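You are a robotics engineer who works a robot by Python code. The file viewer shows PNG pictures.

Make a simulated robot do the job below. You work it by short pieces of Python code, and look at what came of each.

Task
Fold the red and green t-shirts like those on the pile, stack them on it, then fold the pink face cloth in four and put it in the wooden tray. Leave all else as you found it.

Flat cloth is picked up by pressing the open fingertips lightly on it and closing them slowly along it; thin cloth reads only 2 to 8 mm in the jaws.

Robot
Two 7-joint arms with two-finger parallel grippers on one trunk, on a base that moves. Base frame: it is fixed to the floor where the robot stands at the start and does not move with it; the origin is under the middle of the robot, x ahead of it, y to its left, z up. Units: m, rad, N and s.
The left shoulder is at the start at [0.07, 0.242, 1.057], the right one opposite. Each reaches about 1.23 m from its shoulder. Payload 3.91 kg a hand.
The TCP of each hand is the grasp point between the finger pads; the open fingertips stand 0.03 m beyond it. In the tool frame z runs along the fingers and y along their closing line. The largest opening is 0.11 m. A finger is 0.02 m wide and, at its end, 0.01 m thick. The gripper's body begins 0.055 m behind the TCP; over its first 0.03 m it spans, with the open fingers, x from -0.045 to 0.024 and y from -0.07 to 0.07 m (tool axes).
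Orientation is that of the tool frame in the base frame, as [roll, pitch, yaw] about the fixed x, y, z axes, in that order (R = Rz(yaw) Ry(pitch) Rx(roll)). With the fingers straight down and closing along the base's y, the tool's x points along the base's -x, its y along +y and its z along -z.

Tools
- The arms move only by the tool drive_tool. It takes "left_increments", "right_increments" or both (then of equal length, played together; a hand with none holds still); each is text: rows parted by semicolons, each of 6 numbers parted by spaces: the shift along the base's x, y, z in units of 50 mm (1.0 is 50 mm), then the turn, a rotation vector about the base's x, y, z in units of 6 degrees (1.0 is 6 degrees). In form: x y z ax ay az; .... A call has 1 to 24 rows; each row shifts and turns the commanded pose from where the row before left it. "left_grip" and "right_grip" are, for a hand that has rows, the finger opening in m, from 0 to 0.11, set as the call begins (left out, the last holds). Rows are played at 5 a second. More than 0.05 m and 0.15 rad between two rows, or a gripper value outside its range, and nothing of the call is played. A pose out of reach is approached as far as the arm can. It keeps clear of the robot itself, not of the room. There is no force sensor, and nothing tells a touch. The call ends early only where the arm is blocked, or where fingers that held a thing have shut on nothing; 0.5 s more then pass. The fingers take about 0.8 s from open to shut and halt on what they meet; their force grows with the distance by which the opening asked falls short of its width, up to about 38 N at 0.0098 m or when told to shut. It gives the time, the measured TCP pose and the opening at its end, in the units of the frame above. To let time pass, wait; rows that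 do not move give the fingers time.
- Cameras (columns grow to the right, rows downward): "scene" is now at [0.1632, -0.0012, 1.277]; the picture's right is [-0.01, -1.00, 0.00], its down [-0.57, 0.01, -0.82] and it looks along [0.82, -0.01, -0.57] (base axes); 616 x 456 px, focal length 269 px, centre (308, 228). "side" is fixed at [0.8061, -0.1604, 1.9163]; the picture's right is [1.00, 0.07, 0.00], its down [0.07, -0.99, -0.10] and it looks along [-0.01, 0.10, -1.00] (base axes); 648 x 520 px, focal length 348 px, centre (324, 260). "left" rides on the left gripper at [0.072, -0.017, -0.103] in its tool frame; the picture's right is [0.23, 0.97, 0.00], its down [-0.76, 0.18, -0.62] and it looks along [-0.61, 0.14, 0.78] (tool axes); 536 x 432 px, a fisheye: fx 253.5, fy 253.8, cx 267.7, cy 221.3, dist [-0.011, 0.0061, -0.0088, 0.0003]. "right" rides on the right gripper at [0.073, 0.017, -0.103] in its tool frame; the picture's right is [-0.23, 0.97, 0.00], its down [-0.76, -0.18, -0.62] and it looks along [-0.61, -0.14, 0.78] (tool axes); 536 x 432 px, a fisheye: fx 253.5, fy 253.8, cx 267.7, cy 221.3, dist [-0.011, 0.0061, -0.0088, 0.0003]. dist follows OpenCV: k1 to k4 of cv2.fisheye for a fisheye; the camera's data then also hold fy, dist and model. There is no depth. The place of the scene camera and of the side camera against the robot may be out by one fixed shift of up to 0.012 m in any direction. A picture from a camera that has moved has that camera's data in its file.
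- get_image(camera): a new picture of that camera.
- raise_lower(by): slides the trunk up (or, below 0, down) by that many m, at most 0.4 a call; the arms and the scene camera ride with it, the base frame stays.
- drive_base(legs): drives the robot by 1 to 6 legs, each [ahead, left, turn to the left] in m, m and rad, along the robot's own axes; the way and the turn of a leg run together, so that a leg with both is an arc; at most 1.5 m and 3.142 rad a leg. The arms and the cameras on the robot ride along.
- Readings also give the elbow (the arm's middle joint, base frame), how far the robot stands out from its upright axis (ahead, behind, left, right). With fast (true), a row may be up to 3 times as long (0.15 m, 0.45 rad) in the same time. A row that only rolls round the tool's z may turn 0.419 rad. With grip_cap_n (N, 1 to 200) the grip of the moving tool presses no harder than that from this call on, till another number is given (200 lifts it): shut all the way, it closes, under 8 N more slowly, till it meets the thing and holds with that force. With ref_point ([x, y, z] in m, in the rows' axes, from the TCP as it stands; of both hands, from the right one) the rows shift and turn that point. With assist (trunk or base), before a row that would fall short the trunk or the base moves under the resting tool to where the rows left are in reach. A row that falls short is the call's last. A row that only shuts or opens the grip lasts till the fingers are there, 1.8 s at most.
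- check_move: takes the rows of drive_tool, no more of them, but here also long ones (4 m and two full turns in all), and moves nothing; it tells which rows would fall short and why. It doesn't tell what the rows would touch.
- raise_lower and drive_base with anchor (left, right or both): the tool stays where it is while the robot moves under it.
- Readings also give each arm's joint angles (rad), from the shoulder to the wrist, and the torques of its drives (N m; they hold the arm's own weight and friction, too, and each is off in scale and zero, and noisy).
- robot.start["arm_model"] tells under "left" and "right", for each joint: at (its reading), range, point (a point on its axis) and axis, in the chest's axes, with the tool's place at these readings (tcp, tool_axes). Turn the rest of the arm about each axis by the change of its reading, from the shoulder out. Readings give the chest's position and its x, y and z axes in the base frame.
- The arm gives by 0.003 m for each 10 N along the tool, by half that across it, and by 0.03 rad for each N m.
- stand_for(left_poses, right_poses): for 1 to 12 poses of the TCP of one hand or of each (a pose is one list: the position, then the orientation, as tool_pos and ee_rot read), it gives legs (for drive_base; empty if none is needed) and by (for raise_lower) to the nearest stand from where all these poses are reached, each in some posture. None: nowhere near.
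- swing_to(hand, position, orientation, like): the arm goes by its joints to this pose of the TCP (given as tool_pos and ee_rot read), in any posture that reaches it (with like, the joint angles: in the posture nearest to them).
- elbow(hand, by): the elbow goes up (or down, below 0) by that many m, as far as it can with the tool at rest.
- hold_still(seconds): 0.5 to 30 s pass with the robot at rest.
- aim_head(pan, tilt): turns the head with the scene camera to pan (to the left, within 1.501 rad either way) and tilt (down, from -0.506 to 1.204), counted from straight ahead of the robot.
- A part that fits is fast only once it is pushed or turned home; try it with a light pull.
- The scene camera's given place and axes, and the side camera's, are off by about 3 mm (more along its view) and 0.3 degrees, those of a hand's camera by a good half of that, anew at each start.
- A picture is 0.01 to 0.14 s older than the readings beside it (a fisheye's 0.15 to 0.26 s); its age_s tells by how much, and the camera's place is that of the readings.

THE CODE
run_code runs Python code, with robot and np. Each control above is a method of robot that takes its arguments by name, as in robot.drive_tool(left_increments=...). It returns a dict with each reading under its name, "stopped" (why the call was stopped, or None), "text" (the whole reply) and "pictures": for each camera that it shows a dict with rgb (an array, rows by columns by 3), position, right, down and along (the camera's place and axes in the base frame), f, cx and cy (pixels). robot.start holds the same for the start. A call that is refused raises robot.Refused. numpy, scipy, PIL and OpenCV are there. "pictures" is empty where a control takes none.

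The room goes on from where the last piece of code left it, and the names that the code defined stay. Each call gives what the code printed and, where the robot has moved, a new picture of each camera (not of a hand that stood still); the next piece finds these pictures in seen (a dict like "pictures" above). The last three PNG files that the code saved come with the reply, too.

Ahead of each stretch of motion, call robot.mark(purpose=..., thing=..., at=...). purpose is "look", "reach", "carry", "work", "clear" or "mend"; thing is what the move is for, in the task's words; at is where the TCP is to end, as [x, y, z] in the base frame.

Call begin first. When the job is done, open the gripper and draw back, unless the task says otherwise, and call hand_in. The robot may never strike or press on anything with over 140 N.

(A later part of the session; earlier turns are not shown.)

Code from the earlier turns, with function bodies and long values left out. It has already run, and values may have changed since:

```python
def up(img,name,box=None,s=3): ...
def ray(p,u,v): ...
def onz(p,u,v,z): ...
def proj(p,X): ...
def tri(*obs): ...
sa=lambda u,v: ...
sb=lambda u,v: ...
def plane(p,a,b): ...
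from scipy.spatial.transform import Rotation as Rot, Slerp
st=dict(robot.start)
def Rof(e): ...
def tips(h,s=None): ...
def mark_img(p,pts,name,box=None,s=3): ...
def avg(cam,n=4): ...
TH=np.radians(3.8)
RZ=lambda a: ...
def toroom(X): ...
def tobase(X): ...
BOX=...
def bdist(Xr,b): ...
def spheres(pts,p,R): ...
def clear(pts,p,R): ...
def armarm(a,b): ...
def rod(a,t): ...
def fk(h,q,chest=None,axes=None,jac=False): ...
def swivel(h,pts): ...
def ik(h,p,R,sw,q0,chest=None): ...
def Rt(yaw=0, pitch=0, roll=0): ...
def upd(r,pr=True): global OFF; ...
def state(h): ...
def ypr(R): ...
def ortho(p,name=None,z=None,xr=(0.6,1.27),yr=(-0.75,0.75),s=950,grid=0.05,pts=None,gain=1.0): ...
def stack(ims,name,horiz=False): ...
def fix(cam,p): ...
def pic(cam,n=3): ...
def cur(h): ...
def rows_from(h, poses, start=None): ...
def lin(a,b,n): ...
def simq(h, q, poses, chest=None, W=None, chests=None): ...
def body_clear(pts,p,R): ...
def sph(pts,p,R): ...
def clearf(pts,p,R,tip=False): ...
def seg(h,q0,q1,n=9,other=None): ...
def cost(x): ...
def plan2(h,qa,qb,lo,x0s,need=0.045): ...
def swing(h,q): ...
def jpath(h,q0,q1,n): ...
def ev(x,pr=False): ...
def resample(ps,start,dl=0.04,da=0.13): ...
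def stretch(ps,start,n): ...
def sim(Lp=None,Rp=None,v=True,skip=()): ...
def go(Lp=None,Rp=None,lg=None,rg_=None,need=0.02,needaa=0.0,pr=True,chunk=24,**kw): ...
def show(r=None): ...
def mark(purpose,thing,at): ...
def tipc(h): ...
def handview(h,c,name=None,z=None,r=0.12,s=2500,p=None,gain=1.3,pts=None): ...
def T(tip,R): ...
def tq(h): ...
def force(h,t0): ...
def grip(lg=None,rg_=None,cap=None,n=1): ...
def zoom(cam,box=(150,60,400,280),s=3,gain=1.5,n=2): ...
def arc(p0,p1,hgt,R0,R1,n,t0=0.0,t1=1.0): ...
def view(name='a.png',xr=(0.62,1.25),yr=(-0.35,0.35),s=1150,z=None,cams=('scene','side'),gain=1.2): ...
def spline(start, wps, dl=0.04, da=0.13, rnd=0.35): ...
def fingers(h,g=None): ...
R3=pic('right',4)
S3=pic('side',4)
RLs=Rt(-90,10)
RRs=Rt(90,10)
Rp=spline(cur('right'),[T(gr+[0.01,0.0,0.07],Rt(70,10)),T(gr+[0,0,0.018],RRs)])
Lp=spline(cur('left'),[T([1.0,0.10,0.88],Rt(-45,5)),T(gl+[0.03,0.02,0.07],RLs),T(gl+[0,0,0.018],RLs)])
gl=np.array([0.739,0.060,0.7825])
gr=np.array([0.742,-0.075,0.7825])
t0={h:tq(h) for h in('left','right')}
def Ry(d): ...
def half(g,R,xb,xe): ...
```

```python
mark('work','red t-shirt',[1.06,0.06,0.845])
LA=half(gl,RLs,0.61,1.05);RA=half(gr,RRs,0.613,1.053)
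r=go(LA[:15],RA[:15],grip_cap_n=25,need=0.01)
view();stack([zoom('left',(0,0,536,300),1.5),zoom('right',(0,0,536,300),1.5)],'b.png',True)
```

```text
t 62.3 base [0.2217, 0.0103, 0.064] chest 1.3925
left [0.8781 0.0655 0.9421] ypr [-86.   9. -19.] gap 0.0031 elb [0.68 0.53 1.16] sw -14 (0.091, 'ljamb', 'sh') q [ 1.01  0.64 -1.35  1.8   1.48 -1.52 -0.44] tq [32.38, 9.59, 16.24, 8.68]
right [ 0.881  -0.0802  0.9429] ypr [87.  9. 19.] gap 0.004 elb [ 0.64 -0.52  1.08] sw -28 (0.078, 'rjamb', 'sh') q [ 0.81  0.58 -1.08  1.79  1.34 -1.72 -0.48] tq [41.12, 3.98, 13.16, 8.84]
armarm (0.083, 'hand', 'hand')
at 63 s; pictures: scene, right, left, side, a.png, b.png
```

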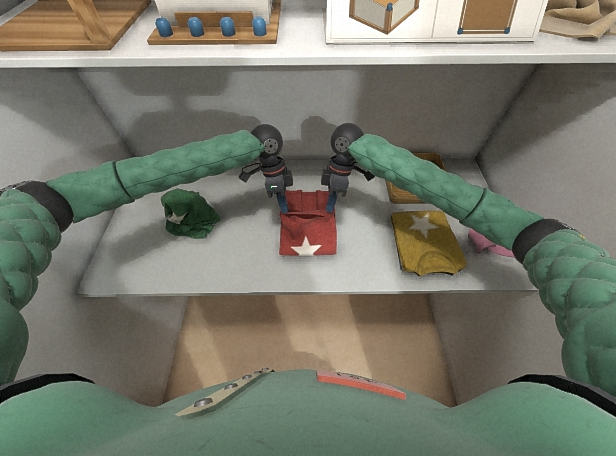

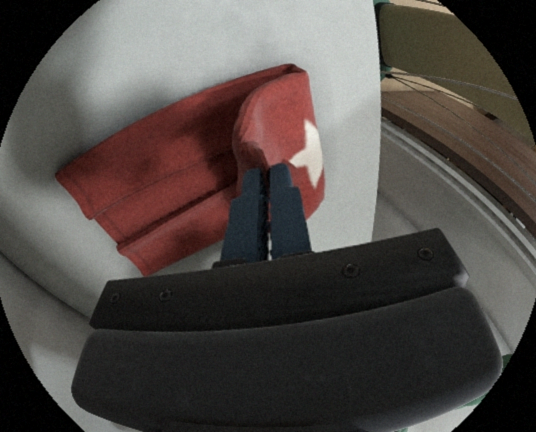

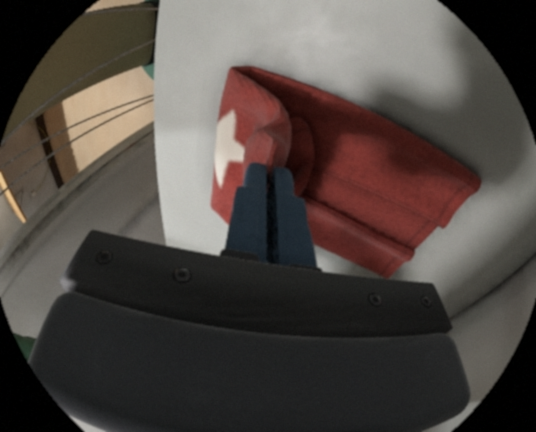

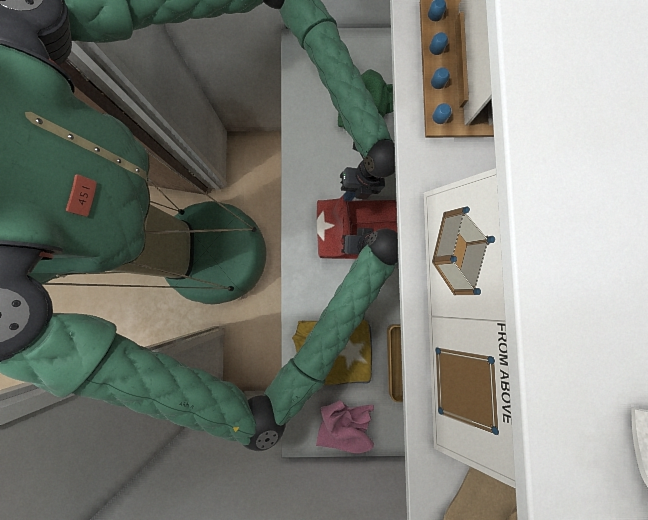

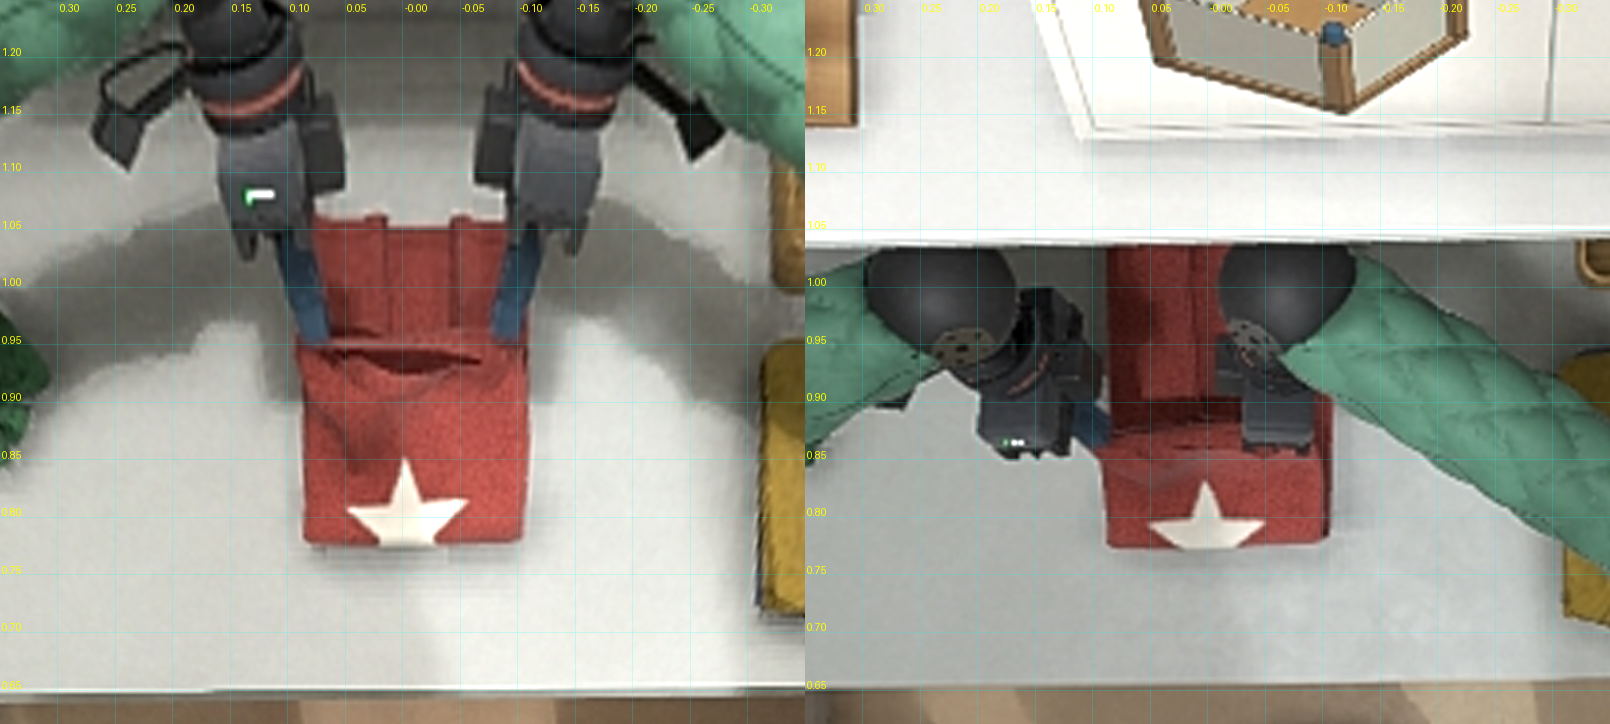

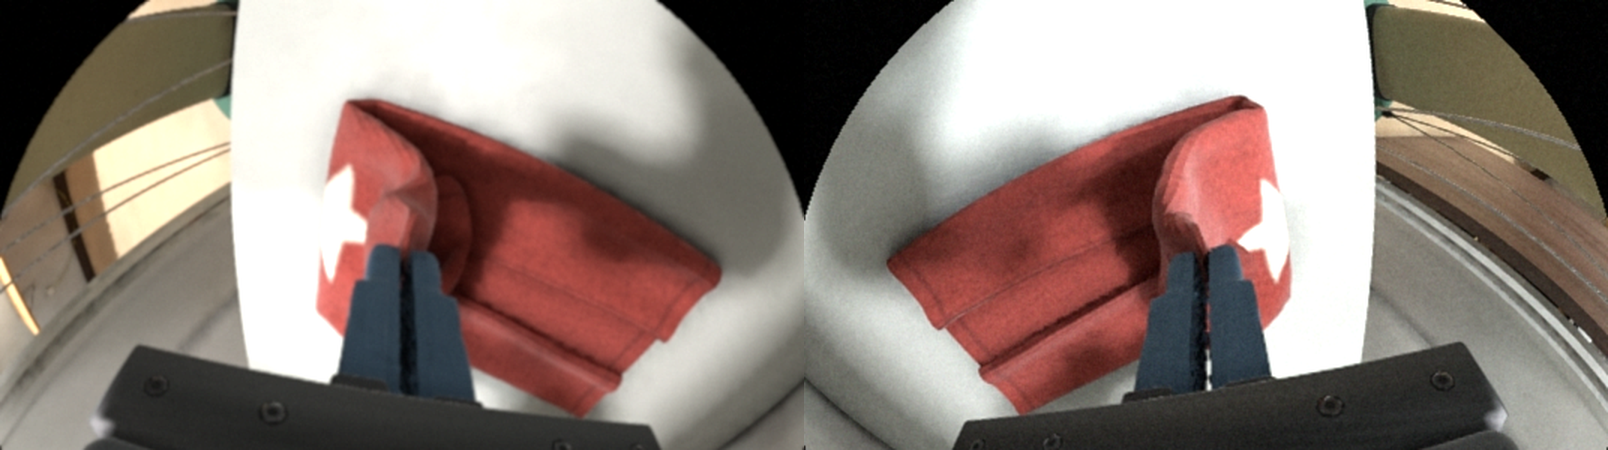

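```python
view('a.png',cams=('left','right'))
def tail(h,R,y,xe):
    return spline(cur(h),[T([0.965,y,0.885],Ry(-28)@R),T([xe-0.003,y,0.835],Ry(-36)@R),T([xe,y,0.816],Ry(-38)@R)],dl=0.022)
LA=tail('left',RLs,0.064,1.022);RA=tail('right',RRs,-0.071,1.024)
n=max(len(LA),len(RA));LA=stretch(LA,cur('left'),n);RA=stretch(RA,cur('right'),n)
r=go(LA,RA,need=0.01)
view('b.png');stack([zoom('left',(0,0,536,300),1.5),zoom('right',(0,0,536,300),1.5)],'c.png',True)
```

```text
t 65.7 base [0.2217, 0.0103, 0.064] chest 1.392
left [1.0401 0.0691 0.8397] ypr [-84.   8. -38.] gap 0.0031 elb [0.75 0.37 1.14] sw -14 (0.032, 'back', 'fa') q [ 1.04  0.32 -1.36  0.99  1.67 -1.73 -0.87] tq [40.75, 3.3, 12.96, 7.8]
right [ 1.0422 -0.076   0.8392] ypr [84.  8. 38.] gap 0.004 elb [ 0.72 -0.36  1.09] sw -29 (0.03, 'back', 'fa') q [ 0.94  0.27 -1.11  0.98  1.45 -1.85 -0.87] tq [51.91, -1.56, 10.04, 8.83]
armarm (0.083, 'hand', 'hand')
at 66 s; pictures: scene, right, left, side, a.png, b.png, c.png
```

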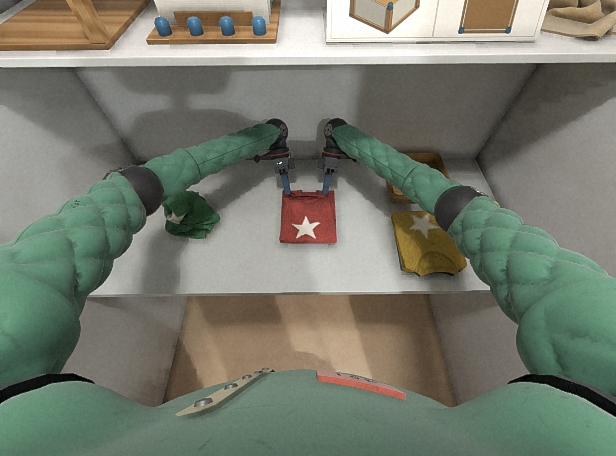

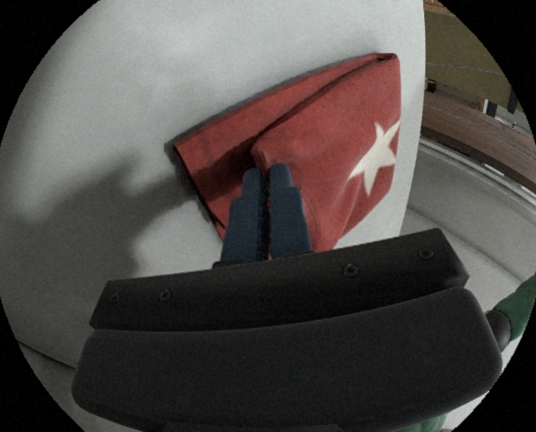

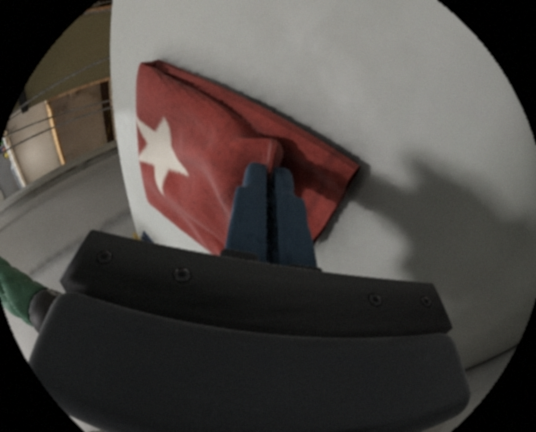

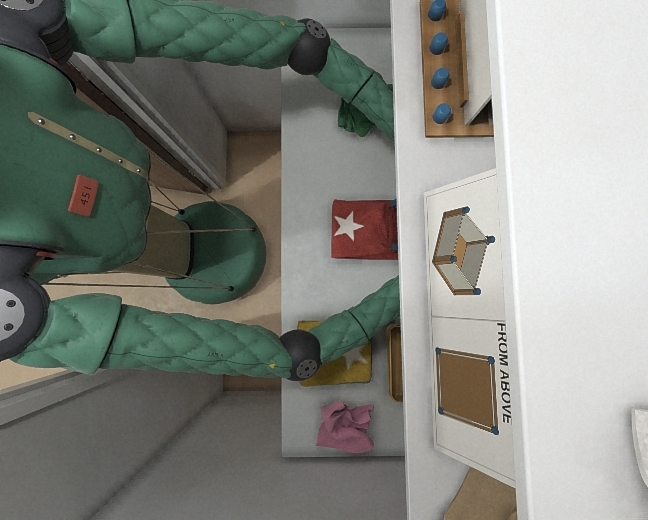

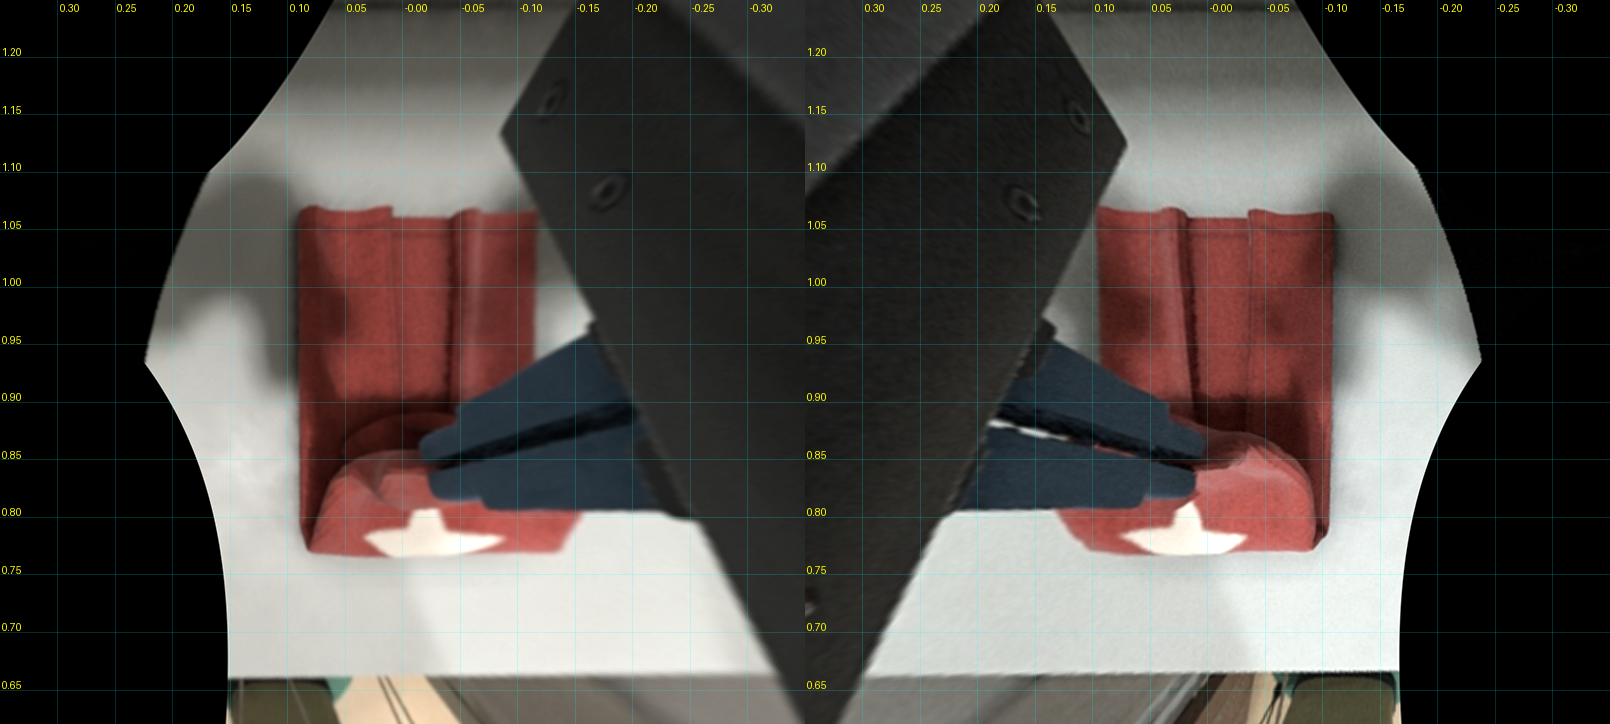

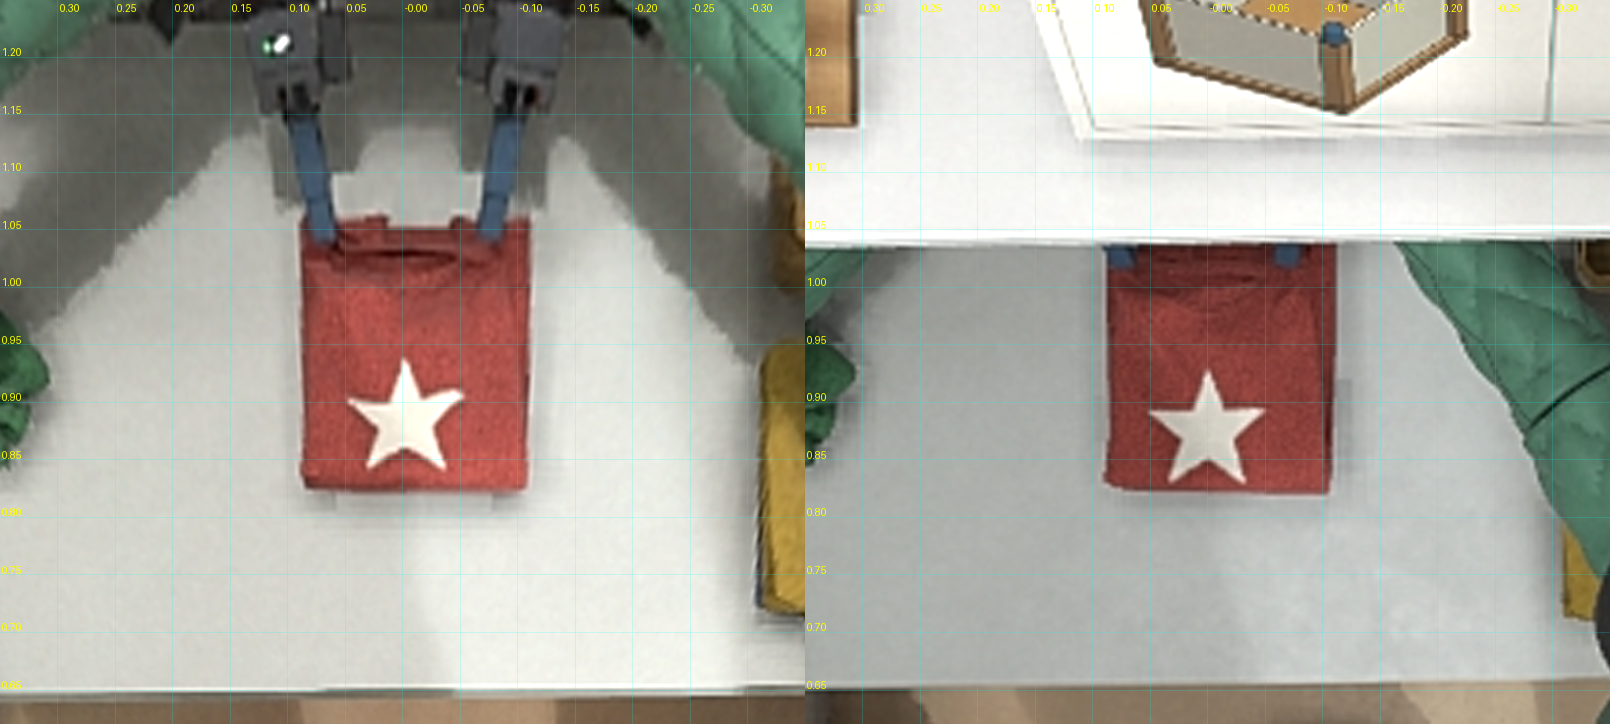

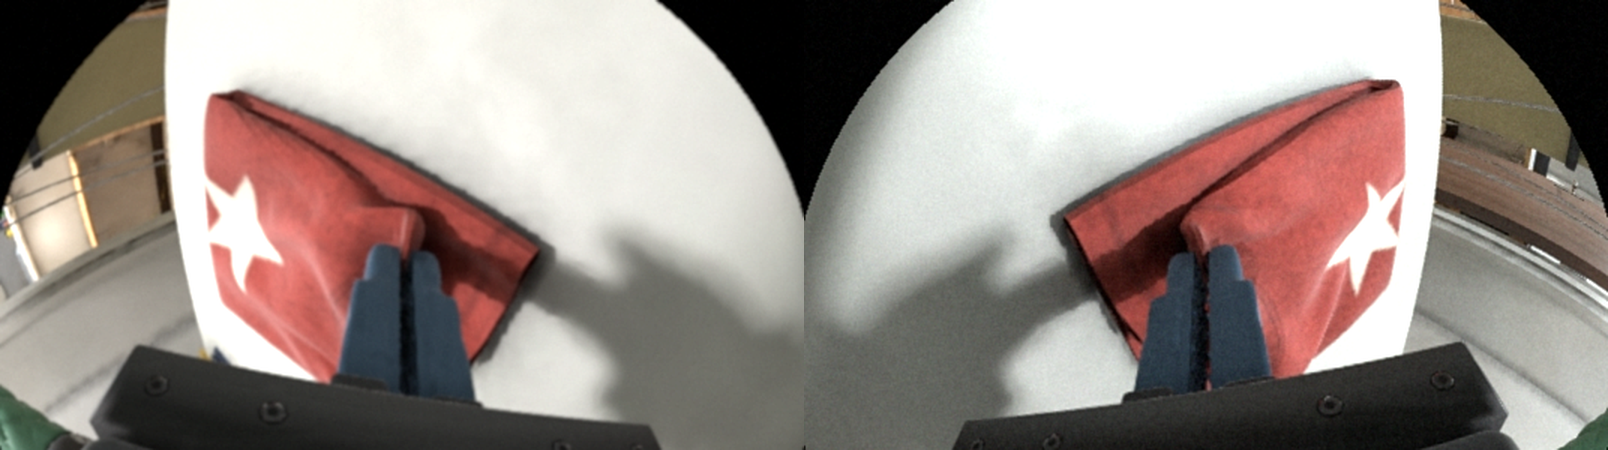

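```python
mark('clear','red t-shirt',[1.09,0.08,0.89])
r=go([T([1.024,0.064,0.812],Ry(-38)@RLs)]*3,[T([1.026,-0.071,0.812],Ry(-38)@RRs)]*3,lg=0.03,rg_=0.03,need=0.01,pr=False)
Lp=spline(cur('left'),[T([1.06,0.068,0.835],Ry(-26)@RLs),T([1.085,0.09,0.87],Ry(-15)@RLs)],dl=0.025)
Rp=spline(cur('right'),[T([1.062,-0.075,0.835],Ry(-26)@RRs),T([1.085,-0.097,0.87],Ry(-15)@RRs)],dl=0.025)
r=go(Lp,Rp,need=0.01)
view('b.png',z=0.80);stack([zoom('left',(0,0,536,300),1.5),zoom('right',(0,0,536,300),1.5)],'c.png',True)
```

```text
t 68.9 base [0.2217, 0.0103, 0.064] chest 1.3919
left [1.0924 0.0951 0.8993] ypr [-87.  10. -15.] gap 0.0301 elb [0.74 0.44 1.18] sw -12 (0.046, 'back', 'hand') q [ 1.12  0.45 -1.37  1.21  1.49 -1.49 -0.84] tq [40.37, 3.64, 15.71, 6.85]
right [ 1.0925 -0.1019  0.8992] ypr [88. 10. 16.] gap 0.0299 elb [ 0.72 -0.43  1.12] sw -26 (0.046, 'back', 'hand') q [ 0.98  0.39 -1.12  1.2   1.3  -1.63 -0.86] tq [52.08, -0.17, 12.77, 8.0]
armarm (0.135, 'hand', 'hand')
at 69 s; pictures: scene, right, left, side, b.png, c.png
```

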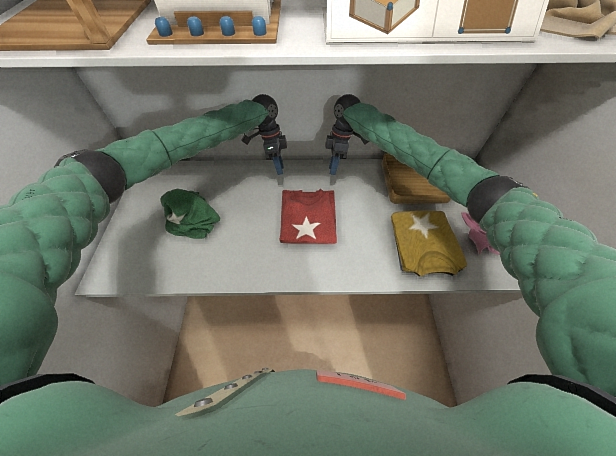

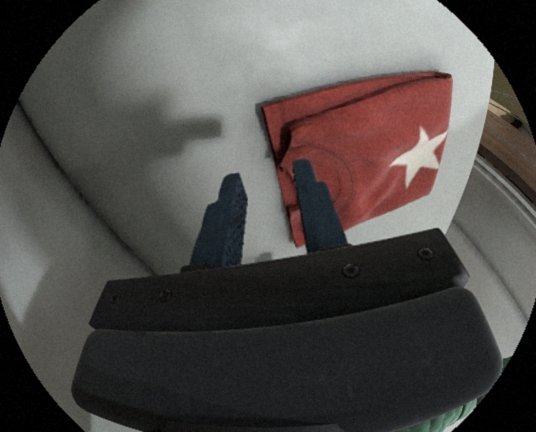

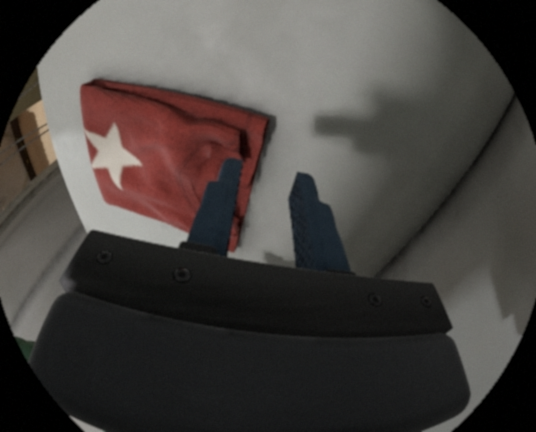

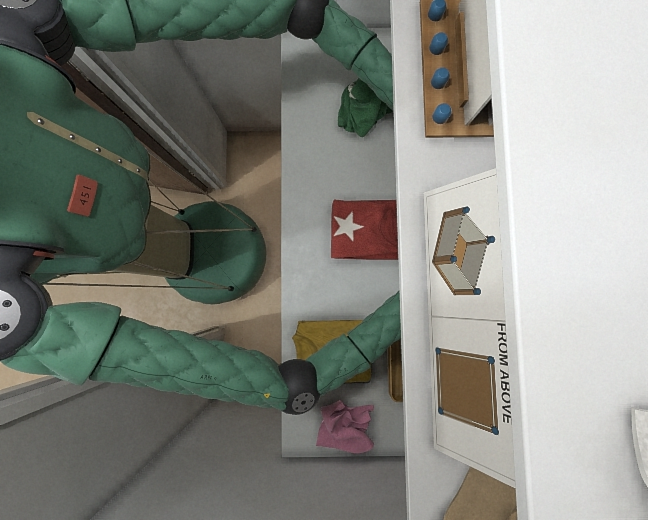

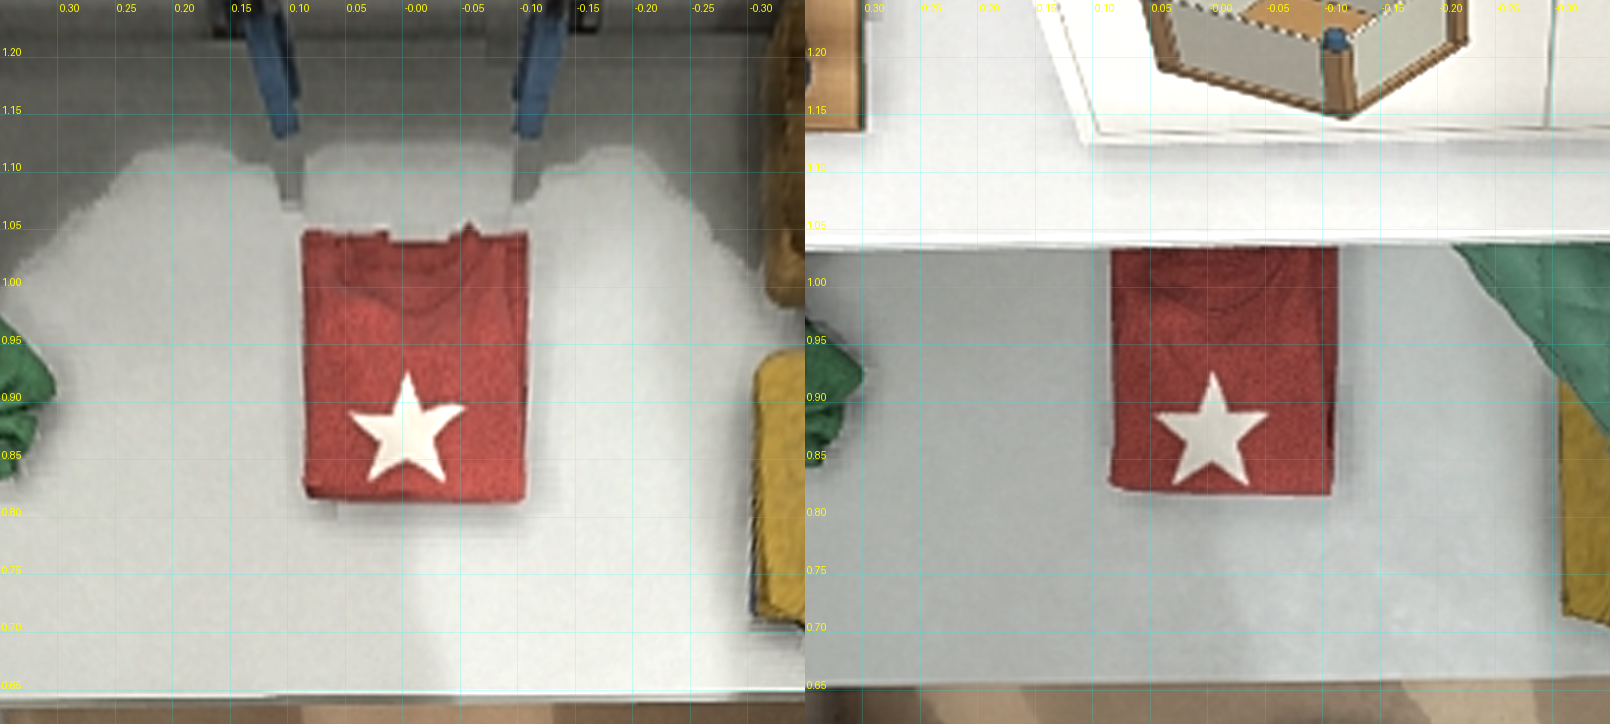

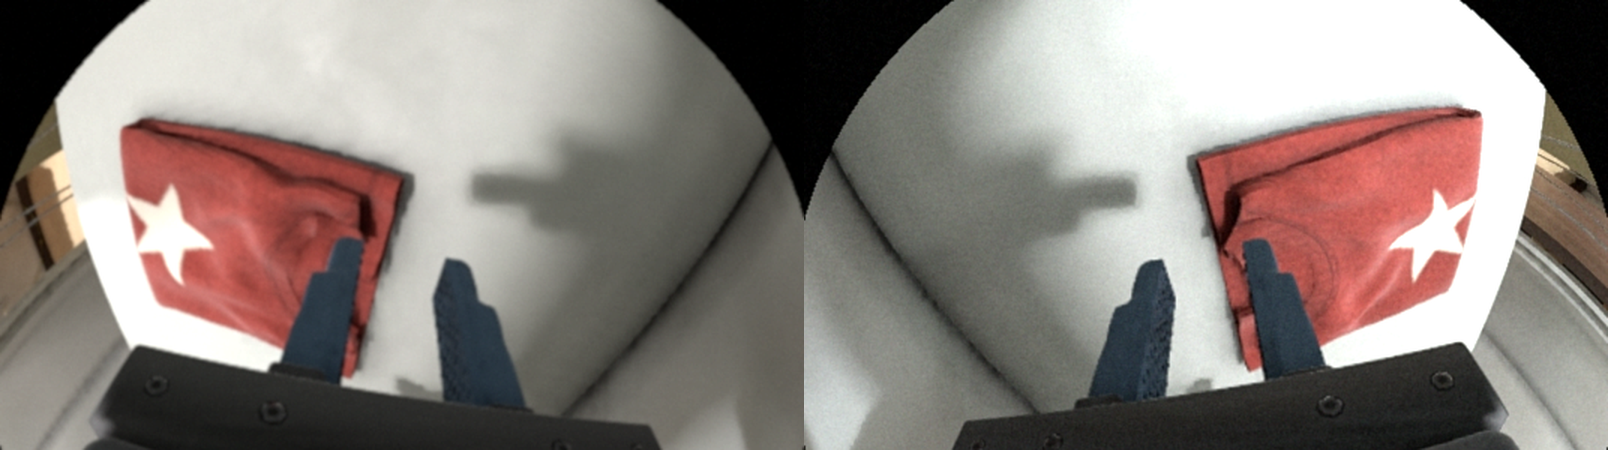

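```python
c=np.array([0.94,-0.01,0.80])
Lp=spline(cur('left'),[T([0.99,0.03,0.87],Rt(-20,0)),T(c+[0,0,0.04],Rt(0,0)),T(c+[0,0,0.005],Rt(0,0))])
Rp=spline(cur('right'),[T([1.0,-0.22,0.90],Ry(10)@RRs),T([0.90,-0.25,0.90],Ry(25)@RRs)])
spin=[T(c+[-0.07*t,0,-0.01],Rt(-180*t,0)) for t in np.linspace(0,1,29)[1:]]
sim(Lp+spin,Rp)
print()
for tip,R in (([0.735,-0.465,0.85],Ry(30)@RRs),([0.735,-0.465,0.85],Ry(10)@RRs),([0.95,-0.465,1.06],Ry(40)@RRs),([0.78,-0.08,0.785],RRs),([0.85,-0.08,1.06],Ry(40)@RRs)):
    p,R=T(tip,R);s='';q=np.array([0.3,0.2,-0.3,1.9,0.3,-1.5,-0.6])
    for sw in (-50,-60,-70,-80,-90,-100,-110):
        q,e=ik('right',tobase(p),RZ(TH)@R,np.radians(sw),q);a,B,pts=fk('right',q);cl=clear(pts,a,B)
        s+=' %d:%s'%(sw,'--' if e>0.004 else '%.2f %s q2=%.2f|'%(cl[0],cl[1][:3],q[1]))
    print(tip,s)
```

```text
left n 41 clear (np.float64(0.059), 'back', 'hand', 0) err 0.000 q [ 1.25  0.45 -1.89  1.75  1.17 -1.19 -1.71] elb [0.76 0.44 1.22] sw 6
right n 41 clear (np.float64(-0.034), 'rwall', 'up', 6) err 0.000 q [ 0.65  0.99 -1.07  2.09  0.74 -1.15 -0.56] elb [ 0.5  -0.69  1.15] sw -13
armarm (0.153, 'hand', 'hand', 0)

[0.735, -0.465, 0.85]  -50:-0.06 rja q2=0.43| -60:-0.06 rja q2=0.29| -70:-0.03 rja q2=0.15| -80:0.03 rja q2=0.02| -90:0.08 rja q2=-0.10| -100:0.08 rja q2=-0.21| -110:0.08 rja q2=-0.32|
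[0.735, -0.465, 0.85]  -50:-0.06 rja q2=0.52| -60:-0.06 rja q2=0.38| -70:-0.06 rja q2=0.24| -80:0.01 rja q2=0.11| -90:-- -100:-- -110:--
[0.95, -0.465, 1.06]  -50:0.02 rja q2=0.70| -60:0.03 rja q2=0.55| -70:0.05 rja q2=0.41| -80:0.07 rja q2=0.27| -90:0.08 rja q2=0.14| -100:0.08 rja q2=0.01| -110:0.08 rja q2=-0.11|
[0.78, -0.08, 0.785]  -50:0.05 rja q2=0.50| -60:0.05 rja q2=0.39| -70:0.05 rja q2=0.27| -80:0.06 rja q2=0.14| -90:0.08 rja q2=0.01| -100:0.08 rja q2=-0.13| -110:0.08 rja q2=-0.27|
[0.85, -0.08, 1.06]  -50:0.07 rja q2=0.51| -60:0.07 rja q2=0.39| -70:0.08 rja q2=0.25| -80:0.08 rja q2=0.11| -90:0.08 rja q2=-0.03| -100:0.08 rja q2=-0.18| -110:0.08 rja q2=-0.34|
at 69 s; pictures: none, as the robot has not moved
```

```python
def carry(g,R,yp,xe=0.735,ze=0.85,h=1.07):
    g=np.array(g,float);s0=T(g,R)
    return spline(s0,[T(g+[0.0,0,0.06],Ry(15)@R),T([g[0]+0.09,g[1],h],Ry(25)@R),T([0.90,yp,h+0.02],Ry(25)@R),T([0.945,yp,h-0.01],Ry(30)@R),T([0.87,yp,0.95],Ry(35)@R),T([xe,yp,ze],Ry(35)@R)])
Rw=spline(cur('right'),[T([1.02,-0.20,0.89],Ry(0)@RRs),T([0.88,-0.24,0.89],Ry(10)@RRs)])
gR=[0.78,-0.085,0.785]
for sw in (-60,-75,-85,-95):
    q,e=ik('right',np.array(st['right_tool_pos']),Rof(st['right_ee_rot']),np.radians(sw),np.array(st['right_joint angles']))
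    path=Rw+spline(Rw[-1],[T(np.array(gR)+[0,0,0.05],RRs),T(gR,RRs)])+carry(gR,RRs,-0.47)
    o=simq('right',q,path)
    print(sw,round(e,3),toroom(fk('right',q)[2][3]).round(2),[(clear(*k[1:4])[0],int(np.degrees(swivel('right',k[1]))),round(k[0][1],2)) for k in o[::4]+[o[-1]]],max(k[4] for k in o))
```

```text
-60 0.0 [ 0.68 -0.33  1.02] [(0.073, -58, np.float64(0.25)), (0.07, -52, np.float64(0.48)), (0.049, -53, np.float64(0.5)), (0.051, -59, np.float64(0.39)), (0.06, -58, np.float64(0.42)), (0.072, -56, np.float64(0.45)), (0.049, -51, np.float64(0.63)), (0.025, -46, np.float64(0.77)), (-0.01, -44, np.float64(0.7)), (-0.06, -39, np.float64(0.61)), (-0.06, -37, np.float64(0.58))] 0.00027841857327881337
-75 0.004 [ 0.66 -0.29  1.  ] [(0.073, -69, np.float64(0.15)), (0.078, -64, np.float64(0.33)), (0.055, -65, np.float64(0.33)), (0.051, -71, np.float64(0.25)), (0.065, -70, np.float64(0.27)), (0.078, -68, np.float64(0.28)), (0.064, -64, np.float64(0.43)), (0.044, -61, np.float64(0.56)), (0.002, -59, np.float64(0.49)), (-0.06, -54, np.float64(0.39)), (-0.06, -53, np.float64(0.36))] 0.00029867389020459586
-85 0.012 [ 0.66 -0.28  1.  ] [(0.073, -70, np.float64(0.14)), (0.078, -65, np.float64(0.32)), (0.057, -67, np.float64(0.32)), (0.051, -73, np.float64(0.23)), (0.066, -71, np.float64(0.25)), (0.078, -69, np.float64(0.27)), (0.065, -65, np.float64(0.41)), (0.046, -62, np.float64(0.54)), (0.004, -61, np.float64(0.47)), (-0.06, -56, np.float64(0.37)), (-0.06, -54, np.float64(0.34))] 0.00029858513653855024
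-95 0.02 [ 0.66 -0.27  0.99] [(0.073, -70, np.float64(0.13)), (0.078, -66, np.float64(0.31)), (0.057, -67, np.float64(0.31)), (0.052, -73, np.float64(0.22)), (0.067, -71, np.float64(0.24)), (0.078, -70, np.float64(0.26)), (0.066, -66, np.float64(0.4)), (0.047, -63, np.float64(0.53)), (0.004, -61, np.float64(0.46)), (-0.06, -56, np.float64(0.36)), (-0.06, -55, np.float64(0.33))] 0.00029854990284515704
at 69 s; pictures: none, as the robot has not moved
```

```python
def Rx(d): return Rot.from_euler('x',np.radians(d)).as_matrix()   # fingers lean to the left by d
def carry(g,R,yp,xe=0.735,ze=0.85,h=1.07,tl=30):
    g=np.array(g,float);s0=T(g,R)
    return spline(s0,[T(g+[0.0,0,0.06],Ry(15)@R),T([g[0]+0.09,g[1],h],Ry(25)@R),T([0.90,yp,h+0.02],Ry(25)@R),T([0.945,yp,h-0.01],Ry(25)@R),T([0.87,yp,0.95],Ry(tl)@R),T([xe,yp,ze],Ry(tl)@R)])
for lean in (0,-15,-30):
  for tl in (15,30):
    Rg=Rx(lean)@Rt(90,0)
    for sw in (-75,-88):
        p,R=T(gR,Rg);q,e=ik('right',tobase(p),RZ(TH)@R,np.radians(sw),np.array([0.3,0.2,-0.3,1.9,0.3,-1.5,-0.6]))
        o=simq('right',q,carry(gR,Rg,-0.47,tl=tl))
        print(lean,tl,sw,round(e,3),q[5].round(2),[(clear(*k[1:4])[0],int(np.degrees(swivel('right',k[1])))) for k in o[::4]+[o[-1]]],o[-1][0].round(2),round(max(k[4] for k in o),3))
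```

```text
0 15 -75 0.0 -1.95 [(0.057, -74), (0.078, -70), (0.072, -51), (0.046, -44), (-0.005, -39), (-0.004, -34), (-0.06, -26), (-0.06, -26)] [-0.34  0.85  0.03  2.19  0.7  -1.44 -1.13] 0.0
0 15 -88 0.0 -1.97 [(0.078, -87), (0.078, -92), (0.078, -113), (0.063, -119), (0.036, -130), (0.078, -129), (0.078, -120), (0.078, -120)] [ 0.22 -0.39  0.86  2.19 -0.22 -1.85 -2.54] 0.026
0 30 -75 0.0 -1.95 [(0.057, -74), (0.078, -69), (0.072, -51), (0.045, -44), (-0.004, -39), (-0.015, -34), (-0.06, -28), (-0.06, -28)] [-0.49  0.77  0.12  2.24  0.53 -1.17 -1.17] 0.0
0 30 -88 0.0 -1.97 [(0.078, -87), (0.078, -92), (0.078, -113), (0.063, -120), (0.033, -131), (0.078, -127), (0.07, -115), (0.07, -115)] [ 0.1  -0.39  0.87  2.24  0.09 -1.68 -2.49] 0.025
-15 15 -75 0.021 -2.0 [(0.074, -48), (0.078, -27), (0.062, -19), (-0.049, -12), (-0.06, -4), (-0.06, 0), (-0.06, 10), (-0.06, 10)] [ 0.59  1.35 -1.27  2.22  0.6  -1.28 -0.45] 0.0
-15 15 -88 0.01 -2.0 [(0.078, -97), (0.078, -98), (0.078, -105), (0.066, -106), (0.035, -103), (0.078, -102), (0.076, -100), (0.076, -100)] [-0.06 -0.2   0.5   2.22 -0.24 -1.71 -2.16] 0.0
-15 30 -75 0.021 -2.0 [(0.074, -48), (0.078, -27), (0.06, -19), (-0.051, -11), (-0.06, -5), (-0.06, 3), (-0.06, 15), (-0.06, 15)] [ 0.5   1.38 -1.29  2.27  0.25 -1.18 -0.22] 0.0
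-15 30 -88 0.01 -2.0 [(0.078, -97), (0.078, -98), (0.078, -105), (0.065, -106), (0.033, -103), (0.078, -104), (0.064, -101), (0.064, -101)] [-0.14 -0.26  0.56  2.27 -0.06 -1.43 -2.15] 0.0
-30 15 -75 0.024 -2.0 [(0.078, -101), (0.078, -99), (0.078, -99), (0.062, -95), (0.035, -92), (0.078, -91), (0.063, -90), (0.063, -90)] [-0.18 -0.05  0.27  2.22 -0.43 -1.63 -1.89] 0.0
-30 15 -88 0.013 -2.0 [(0.078, -102), (0.078, -99), (0.078, -99), (0.062, -95), (0.035, -92), (0.078, -91), (0.063, -90), (0.063, -90)] [-0.18 -0.05  0.27  2.22 -0.43 -1.63 -1.89] 0.0
-30 30 -75 0.024 -2.0 [(0.078, -101), (0.078, -99), (0.078, -99), (0.062, -95), (0.034, -92), (0.078, -93), (0.05, -90), (0.05, -90)] [-0.27 -0.09  0.3   2.26 -0.36 -1.34 -1.78] 0.0
-30 30 -88 0.013 -2.0 [(0.078, -102), (0.078, -99), (0.078, -99), (0.062, -95), (0.034, -92), (0.078, -93), (0.05, -90), (0.05, -90)] [-0.27 -0.09  0.3   2.26 -0.36 -1.34 -1.78] 0.0
at 69 s; pictures: none, as the robot has not moved
```

```python
mark('reach','red t-shirt',c+[0,0,0.035])
r=upd(robot.elbow(hand='right',by=-0.12),False)
Rw=spline(cur('right'),[T([1.02,-0.20,0.89],Ry(0)@RRs),T([0.88,-0.24,0.89],Ry(10)@RRs)])
Lp=spline(cur('left'),[T([0.99,0.03,0.87],Rt(-20,0)),T(c+[0,0,0.04],Rt(0,0)),T(c+[0,0,0.005],Rt(0,0))])
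Rw=stretch(Rw,cur('right'),len(Lp)-3)
r=go(Lp,Rw,lg=0.11,rg_=0.045,grip_cap_n=25)
t0={h:tq(h) for h in('left','right')}
for z in (0.797,0.791):
    r=go([T([0.94,-0.01,z],Rt(0,0))],None,pr=False);print(z,tipc('left').round(4),force('left',t0['left']))
```

```text
t 74.2 base [0.2217, 0.0103, 0.064] chest 1.391
left [ 0.9409 -0.0107  0.8359] ypr [ 0. -0.  0.] gap 0.1096 elb [0.7  0.43 1.1 ] sw -18 (0.093, 'ljamb', 'sh') q [ 0.95  0.43 -1.41  1.6   1.   -1.48  1.16] tq [33.2, 1.92, 15.61, 9.65]
right [ 0.8751 -0.2467  0.92  ] ypr [ 92.  10. -10.] gap 0.0449 elb [ 0.44 -0.56  0.97] sw -45 (0.042, 'rjamb', 'up') q [ 0.28  0.64 -0.47  2.03  0.75 -1.66 -0.91] tq [27.99, 13.02, 9.64, 11.42]
armarm (0.15, 'hand', 'hand')
0.797 [ 0.9393 -0.0105  0.7964] [-0.2  1.  -0. ]
0.791 [ 0.9401 -0.0104  0.7922] [ 1.3 -1.8 -0.5]
at 76 s; pictures: scene, right, left, side
```

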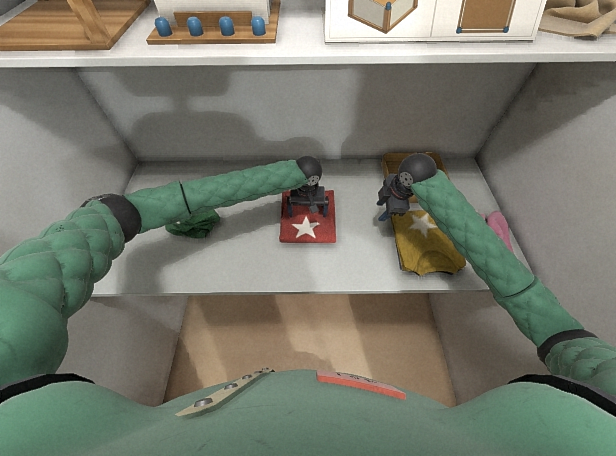

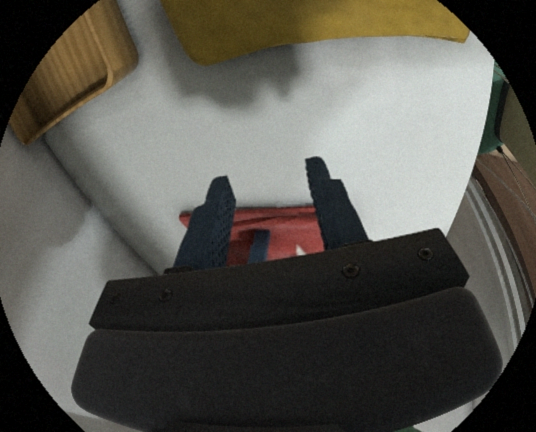

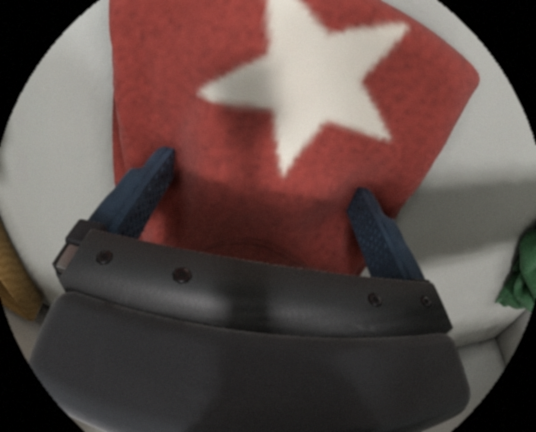

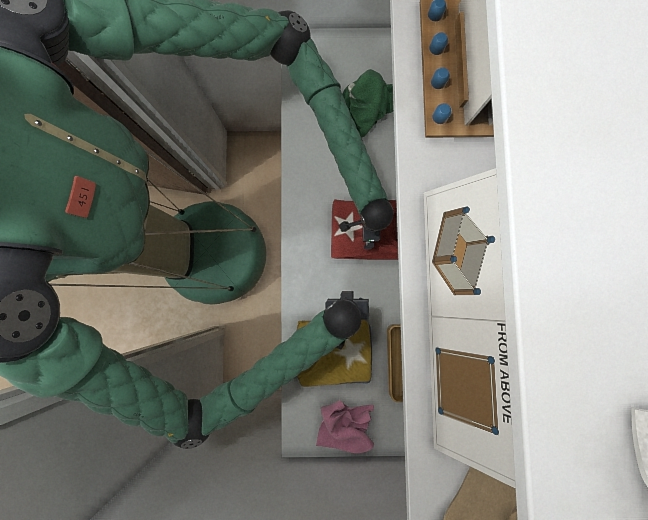

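```python
mark('work','red t-shirt',[0.87,-0.01,0.817])
r=go([T([0.94,-0.01,0.786],Rt(0,0))],None,pr=False);F=force('left',t0['left']);print(tipc('left').round(4),F)
zs=0.786 if F[2]>2 else 0.784
spin=[T([0.94-0.07*t,-0.01,zs],Rt(-180*t,0)) for t in np.linspace(0,1,31)[1:]]
r=go(spin[:5],None);print(force('left',t0['left']))
view(z=0.80)
```

```text
[ 0.94   -0.0099  0.7885] [ 1.5 -3.6  4.8]
t 79.9 base [0.2217, 0.0103, 0.064] chest 1.3917
left [ 0.9295 -0.0098  0.8179] ypr [-30.   0.   0.] gap 0.1096 elb [0.71 0.43 1.12] sw -13 (0.08, 'table', 'hand') q [ 0.99  0.44 -1.52  1.61  1.02 -1.4   0.68] tq [28.35, 4.25, 8.64, 6.78]
right [ 0.8745 -0.2461  0.9203] ypr [ 92.  10. -10.] gap 0.0449 elb [ 0.44 -0.56  0.97] sw -45 (0.041, 'rjamb', 'up') q [ 0.28  0.64 -0.47  2.03  0.75 -1.66 -0.91] tq [27.9, 13.79, 9.87, 11.66]
armarm (0.153, 'fa', 'hand')
[ 0.2 -1.6  9.9]
at 83 s; pictures: scene, left, side, a.png
```

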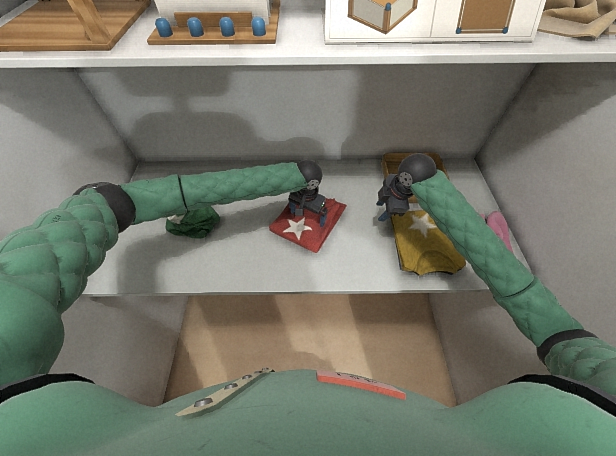

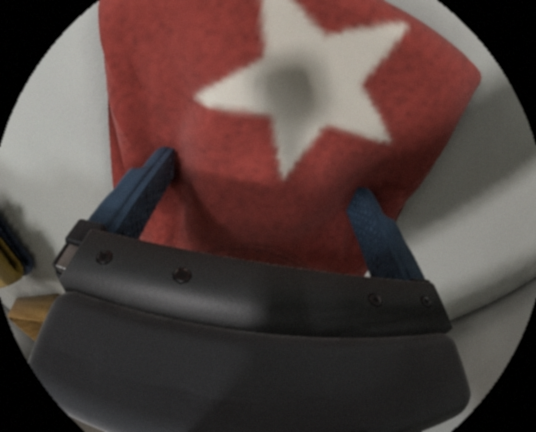

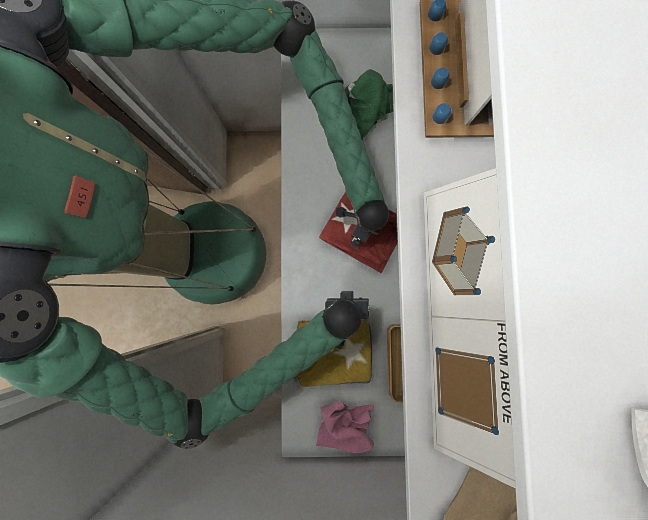

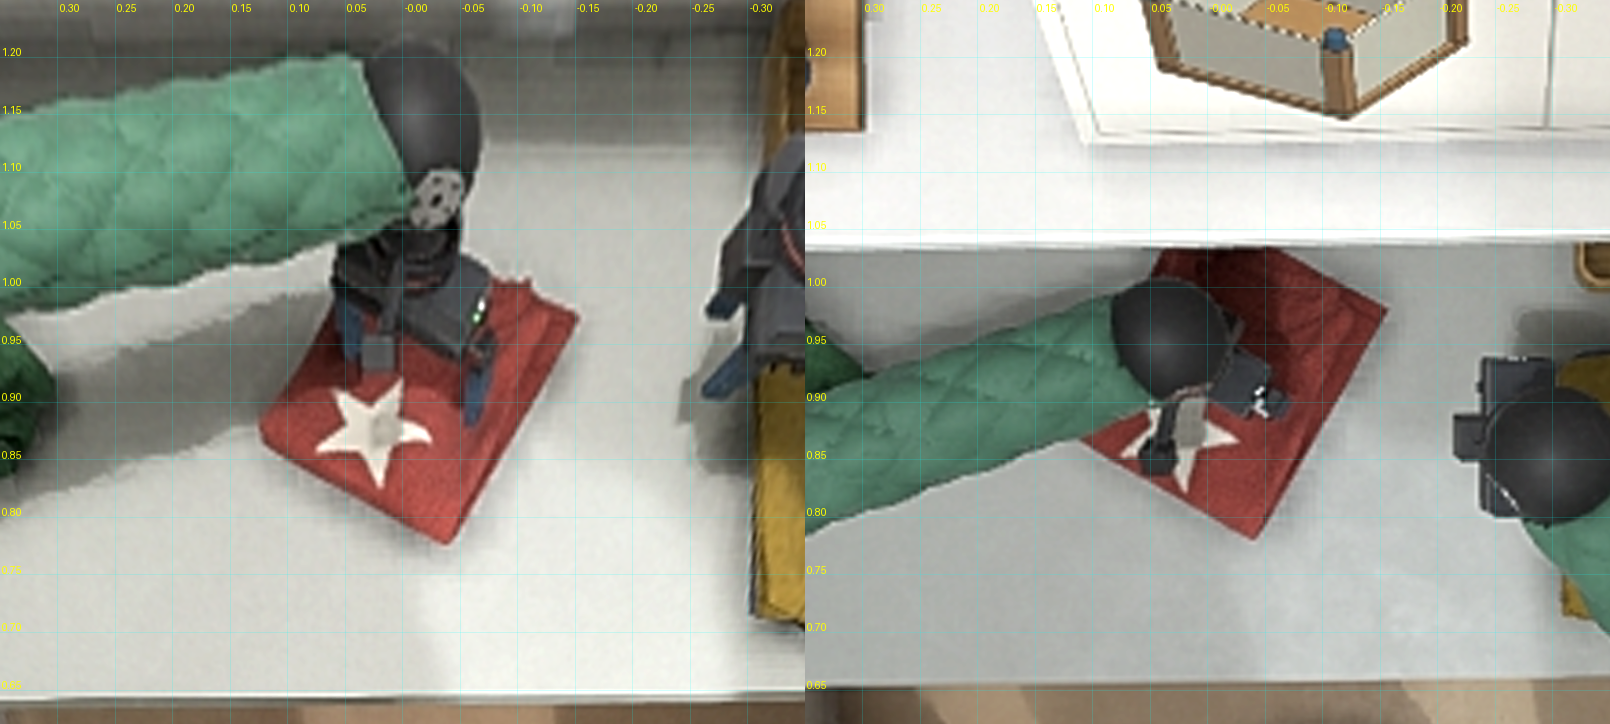

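```python
z=tipc('left')[2]
spin=[T([0.93-0.035*t,-0.01,z],Rt(-30-151*t,0)) for t in np.linspace(0,1,24)[1:]]
r=go(spin,None);print(force('left',t0['left']))
view(z=0.80)
```

```text
t 87.8 base [0.2217, 0.0103, 0.064] chest 1.3916
left [ 0.896  -0.0107  0.8179] ypr [179.  -0.  -0.] gap 0.1093 elb [0.76 0.43 1.22] sw 6 (0.08, 'table', 'hand') q [ 1.24  0.43 -1.89  1.68  1.18 -1.17 -1.78] tq [28.95, 1.88, 8.53, 5.42]
right [ 0.8745 -0.2459  0.9202] ypr [ 92.  10. -10.] gap 0.0449 elb [ 0.44 -0.56  0.97] sw -44 (0.041, 'rjamb', 'up') q [ 0.28  0.64 -0.47  2.03  0.75 -1.66 -0.91] tq [27.36, 13.31, 9.79, 11.17]
armarm (0.152, 'fa', 'hand')
[-5.1  1.8 14.7]
at 92 s; pictures: scene, left, side, a.png
```

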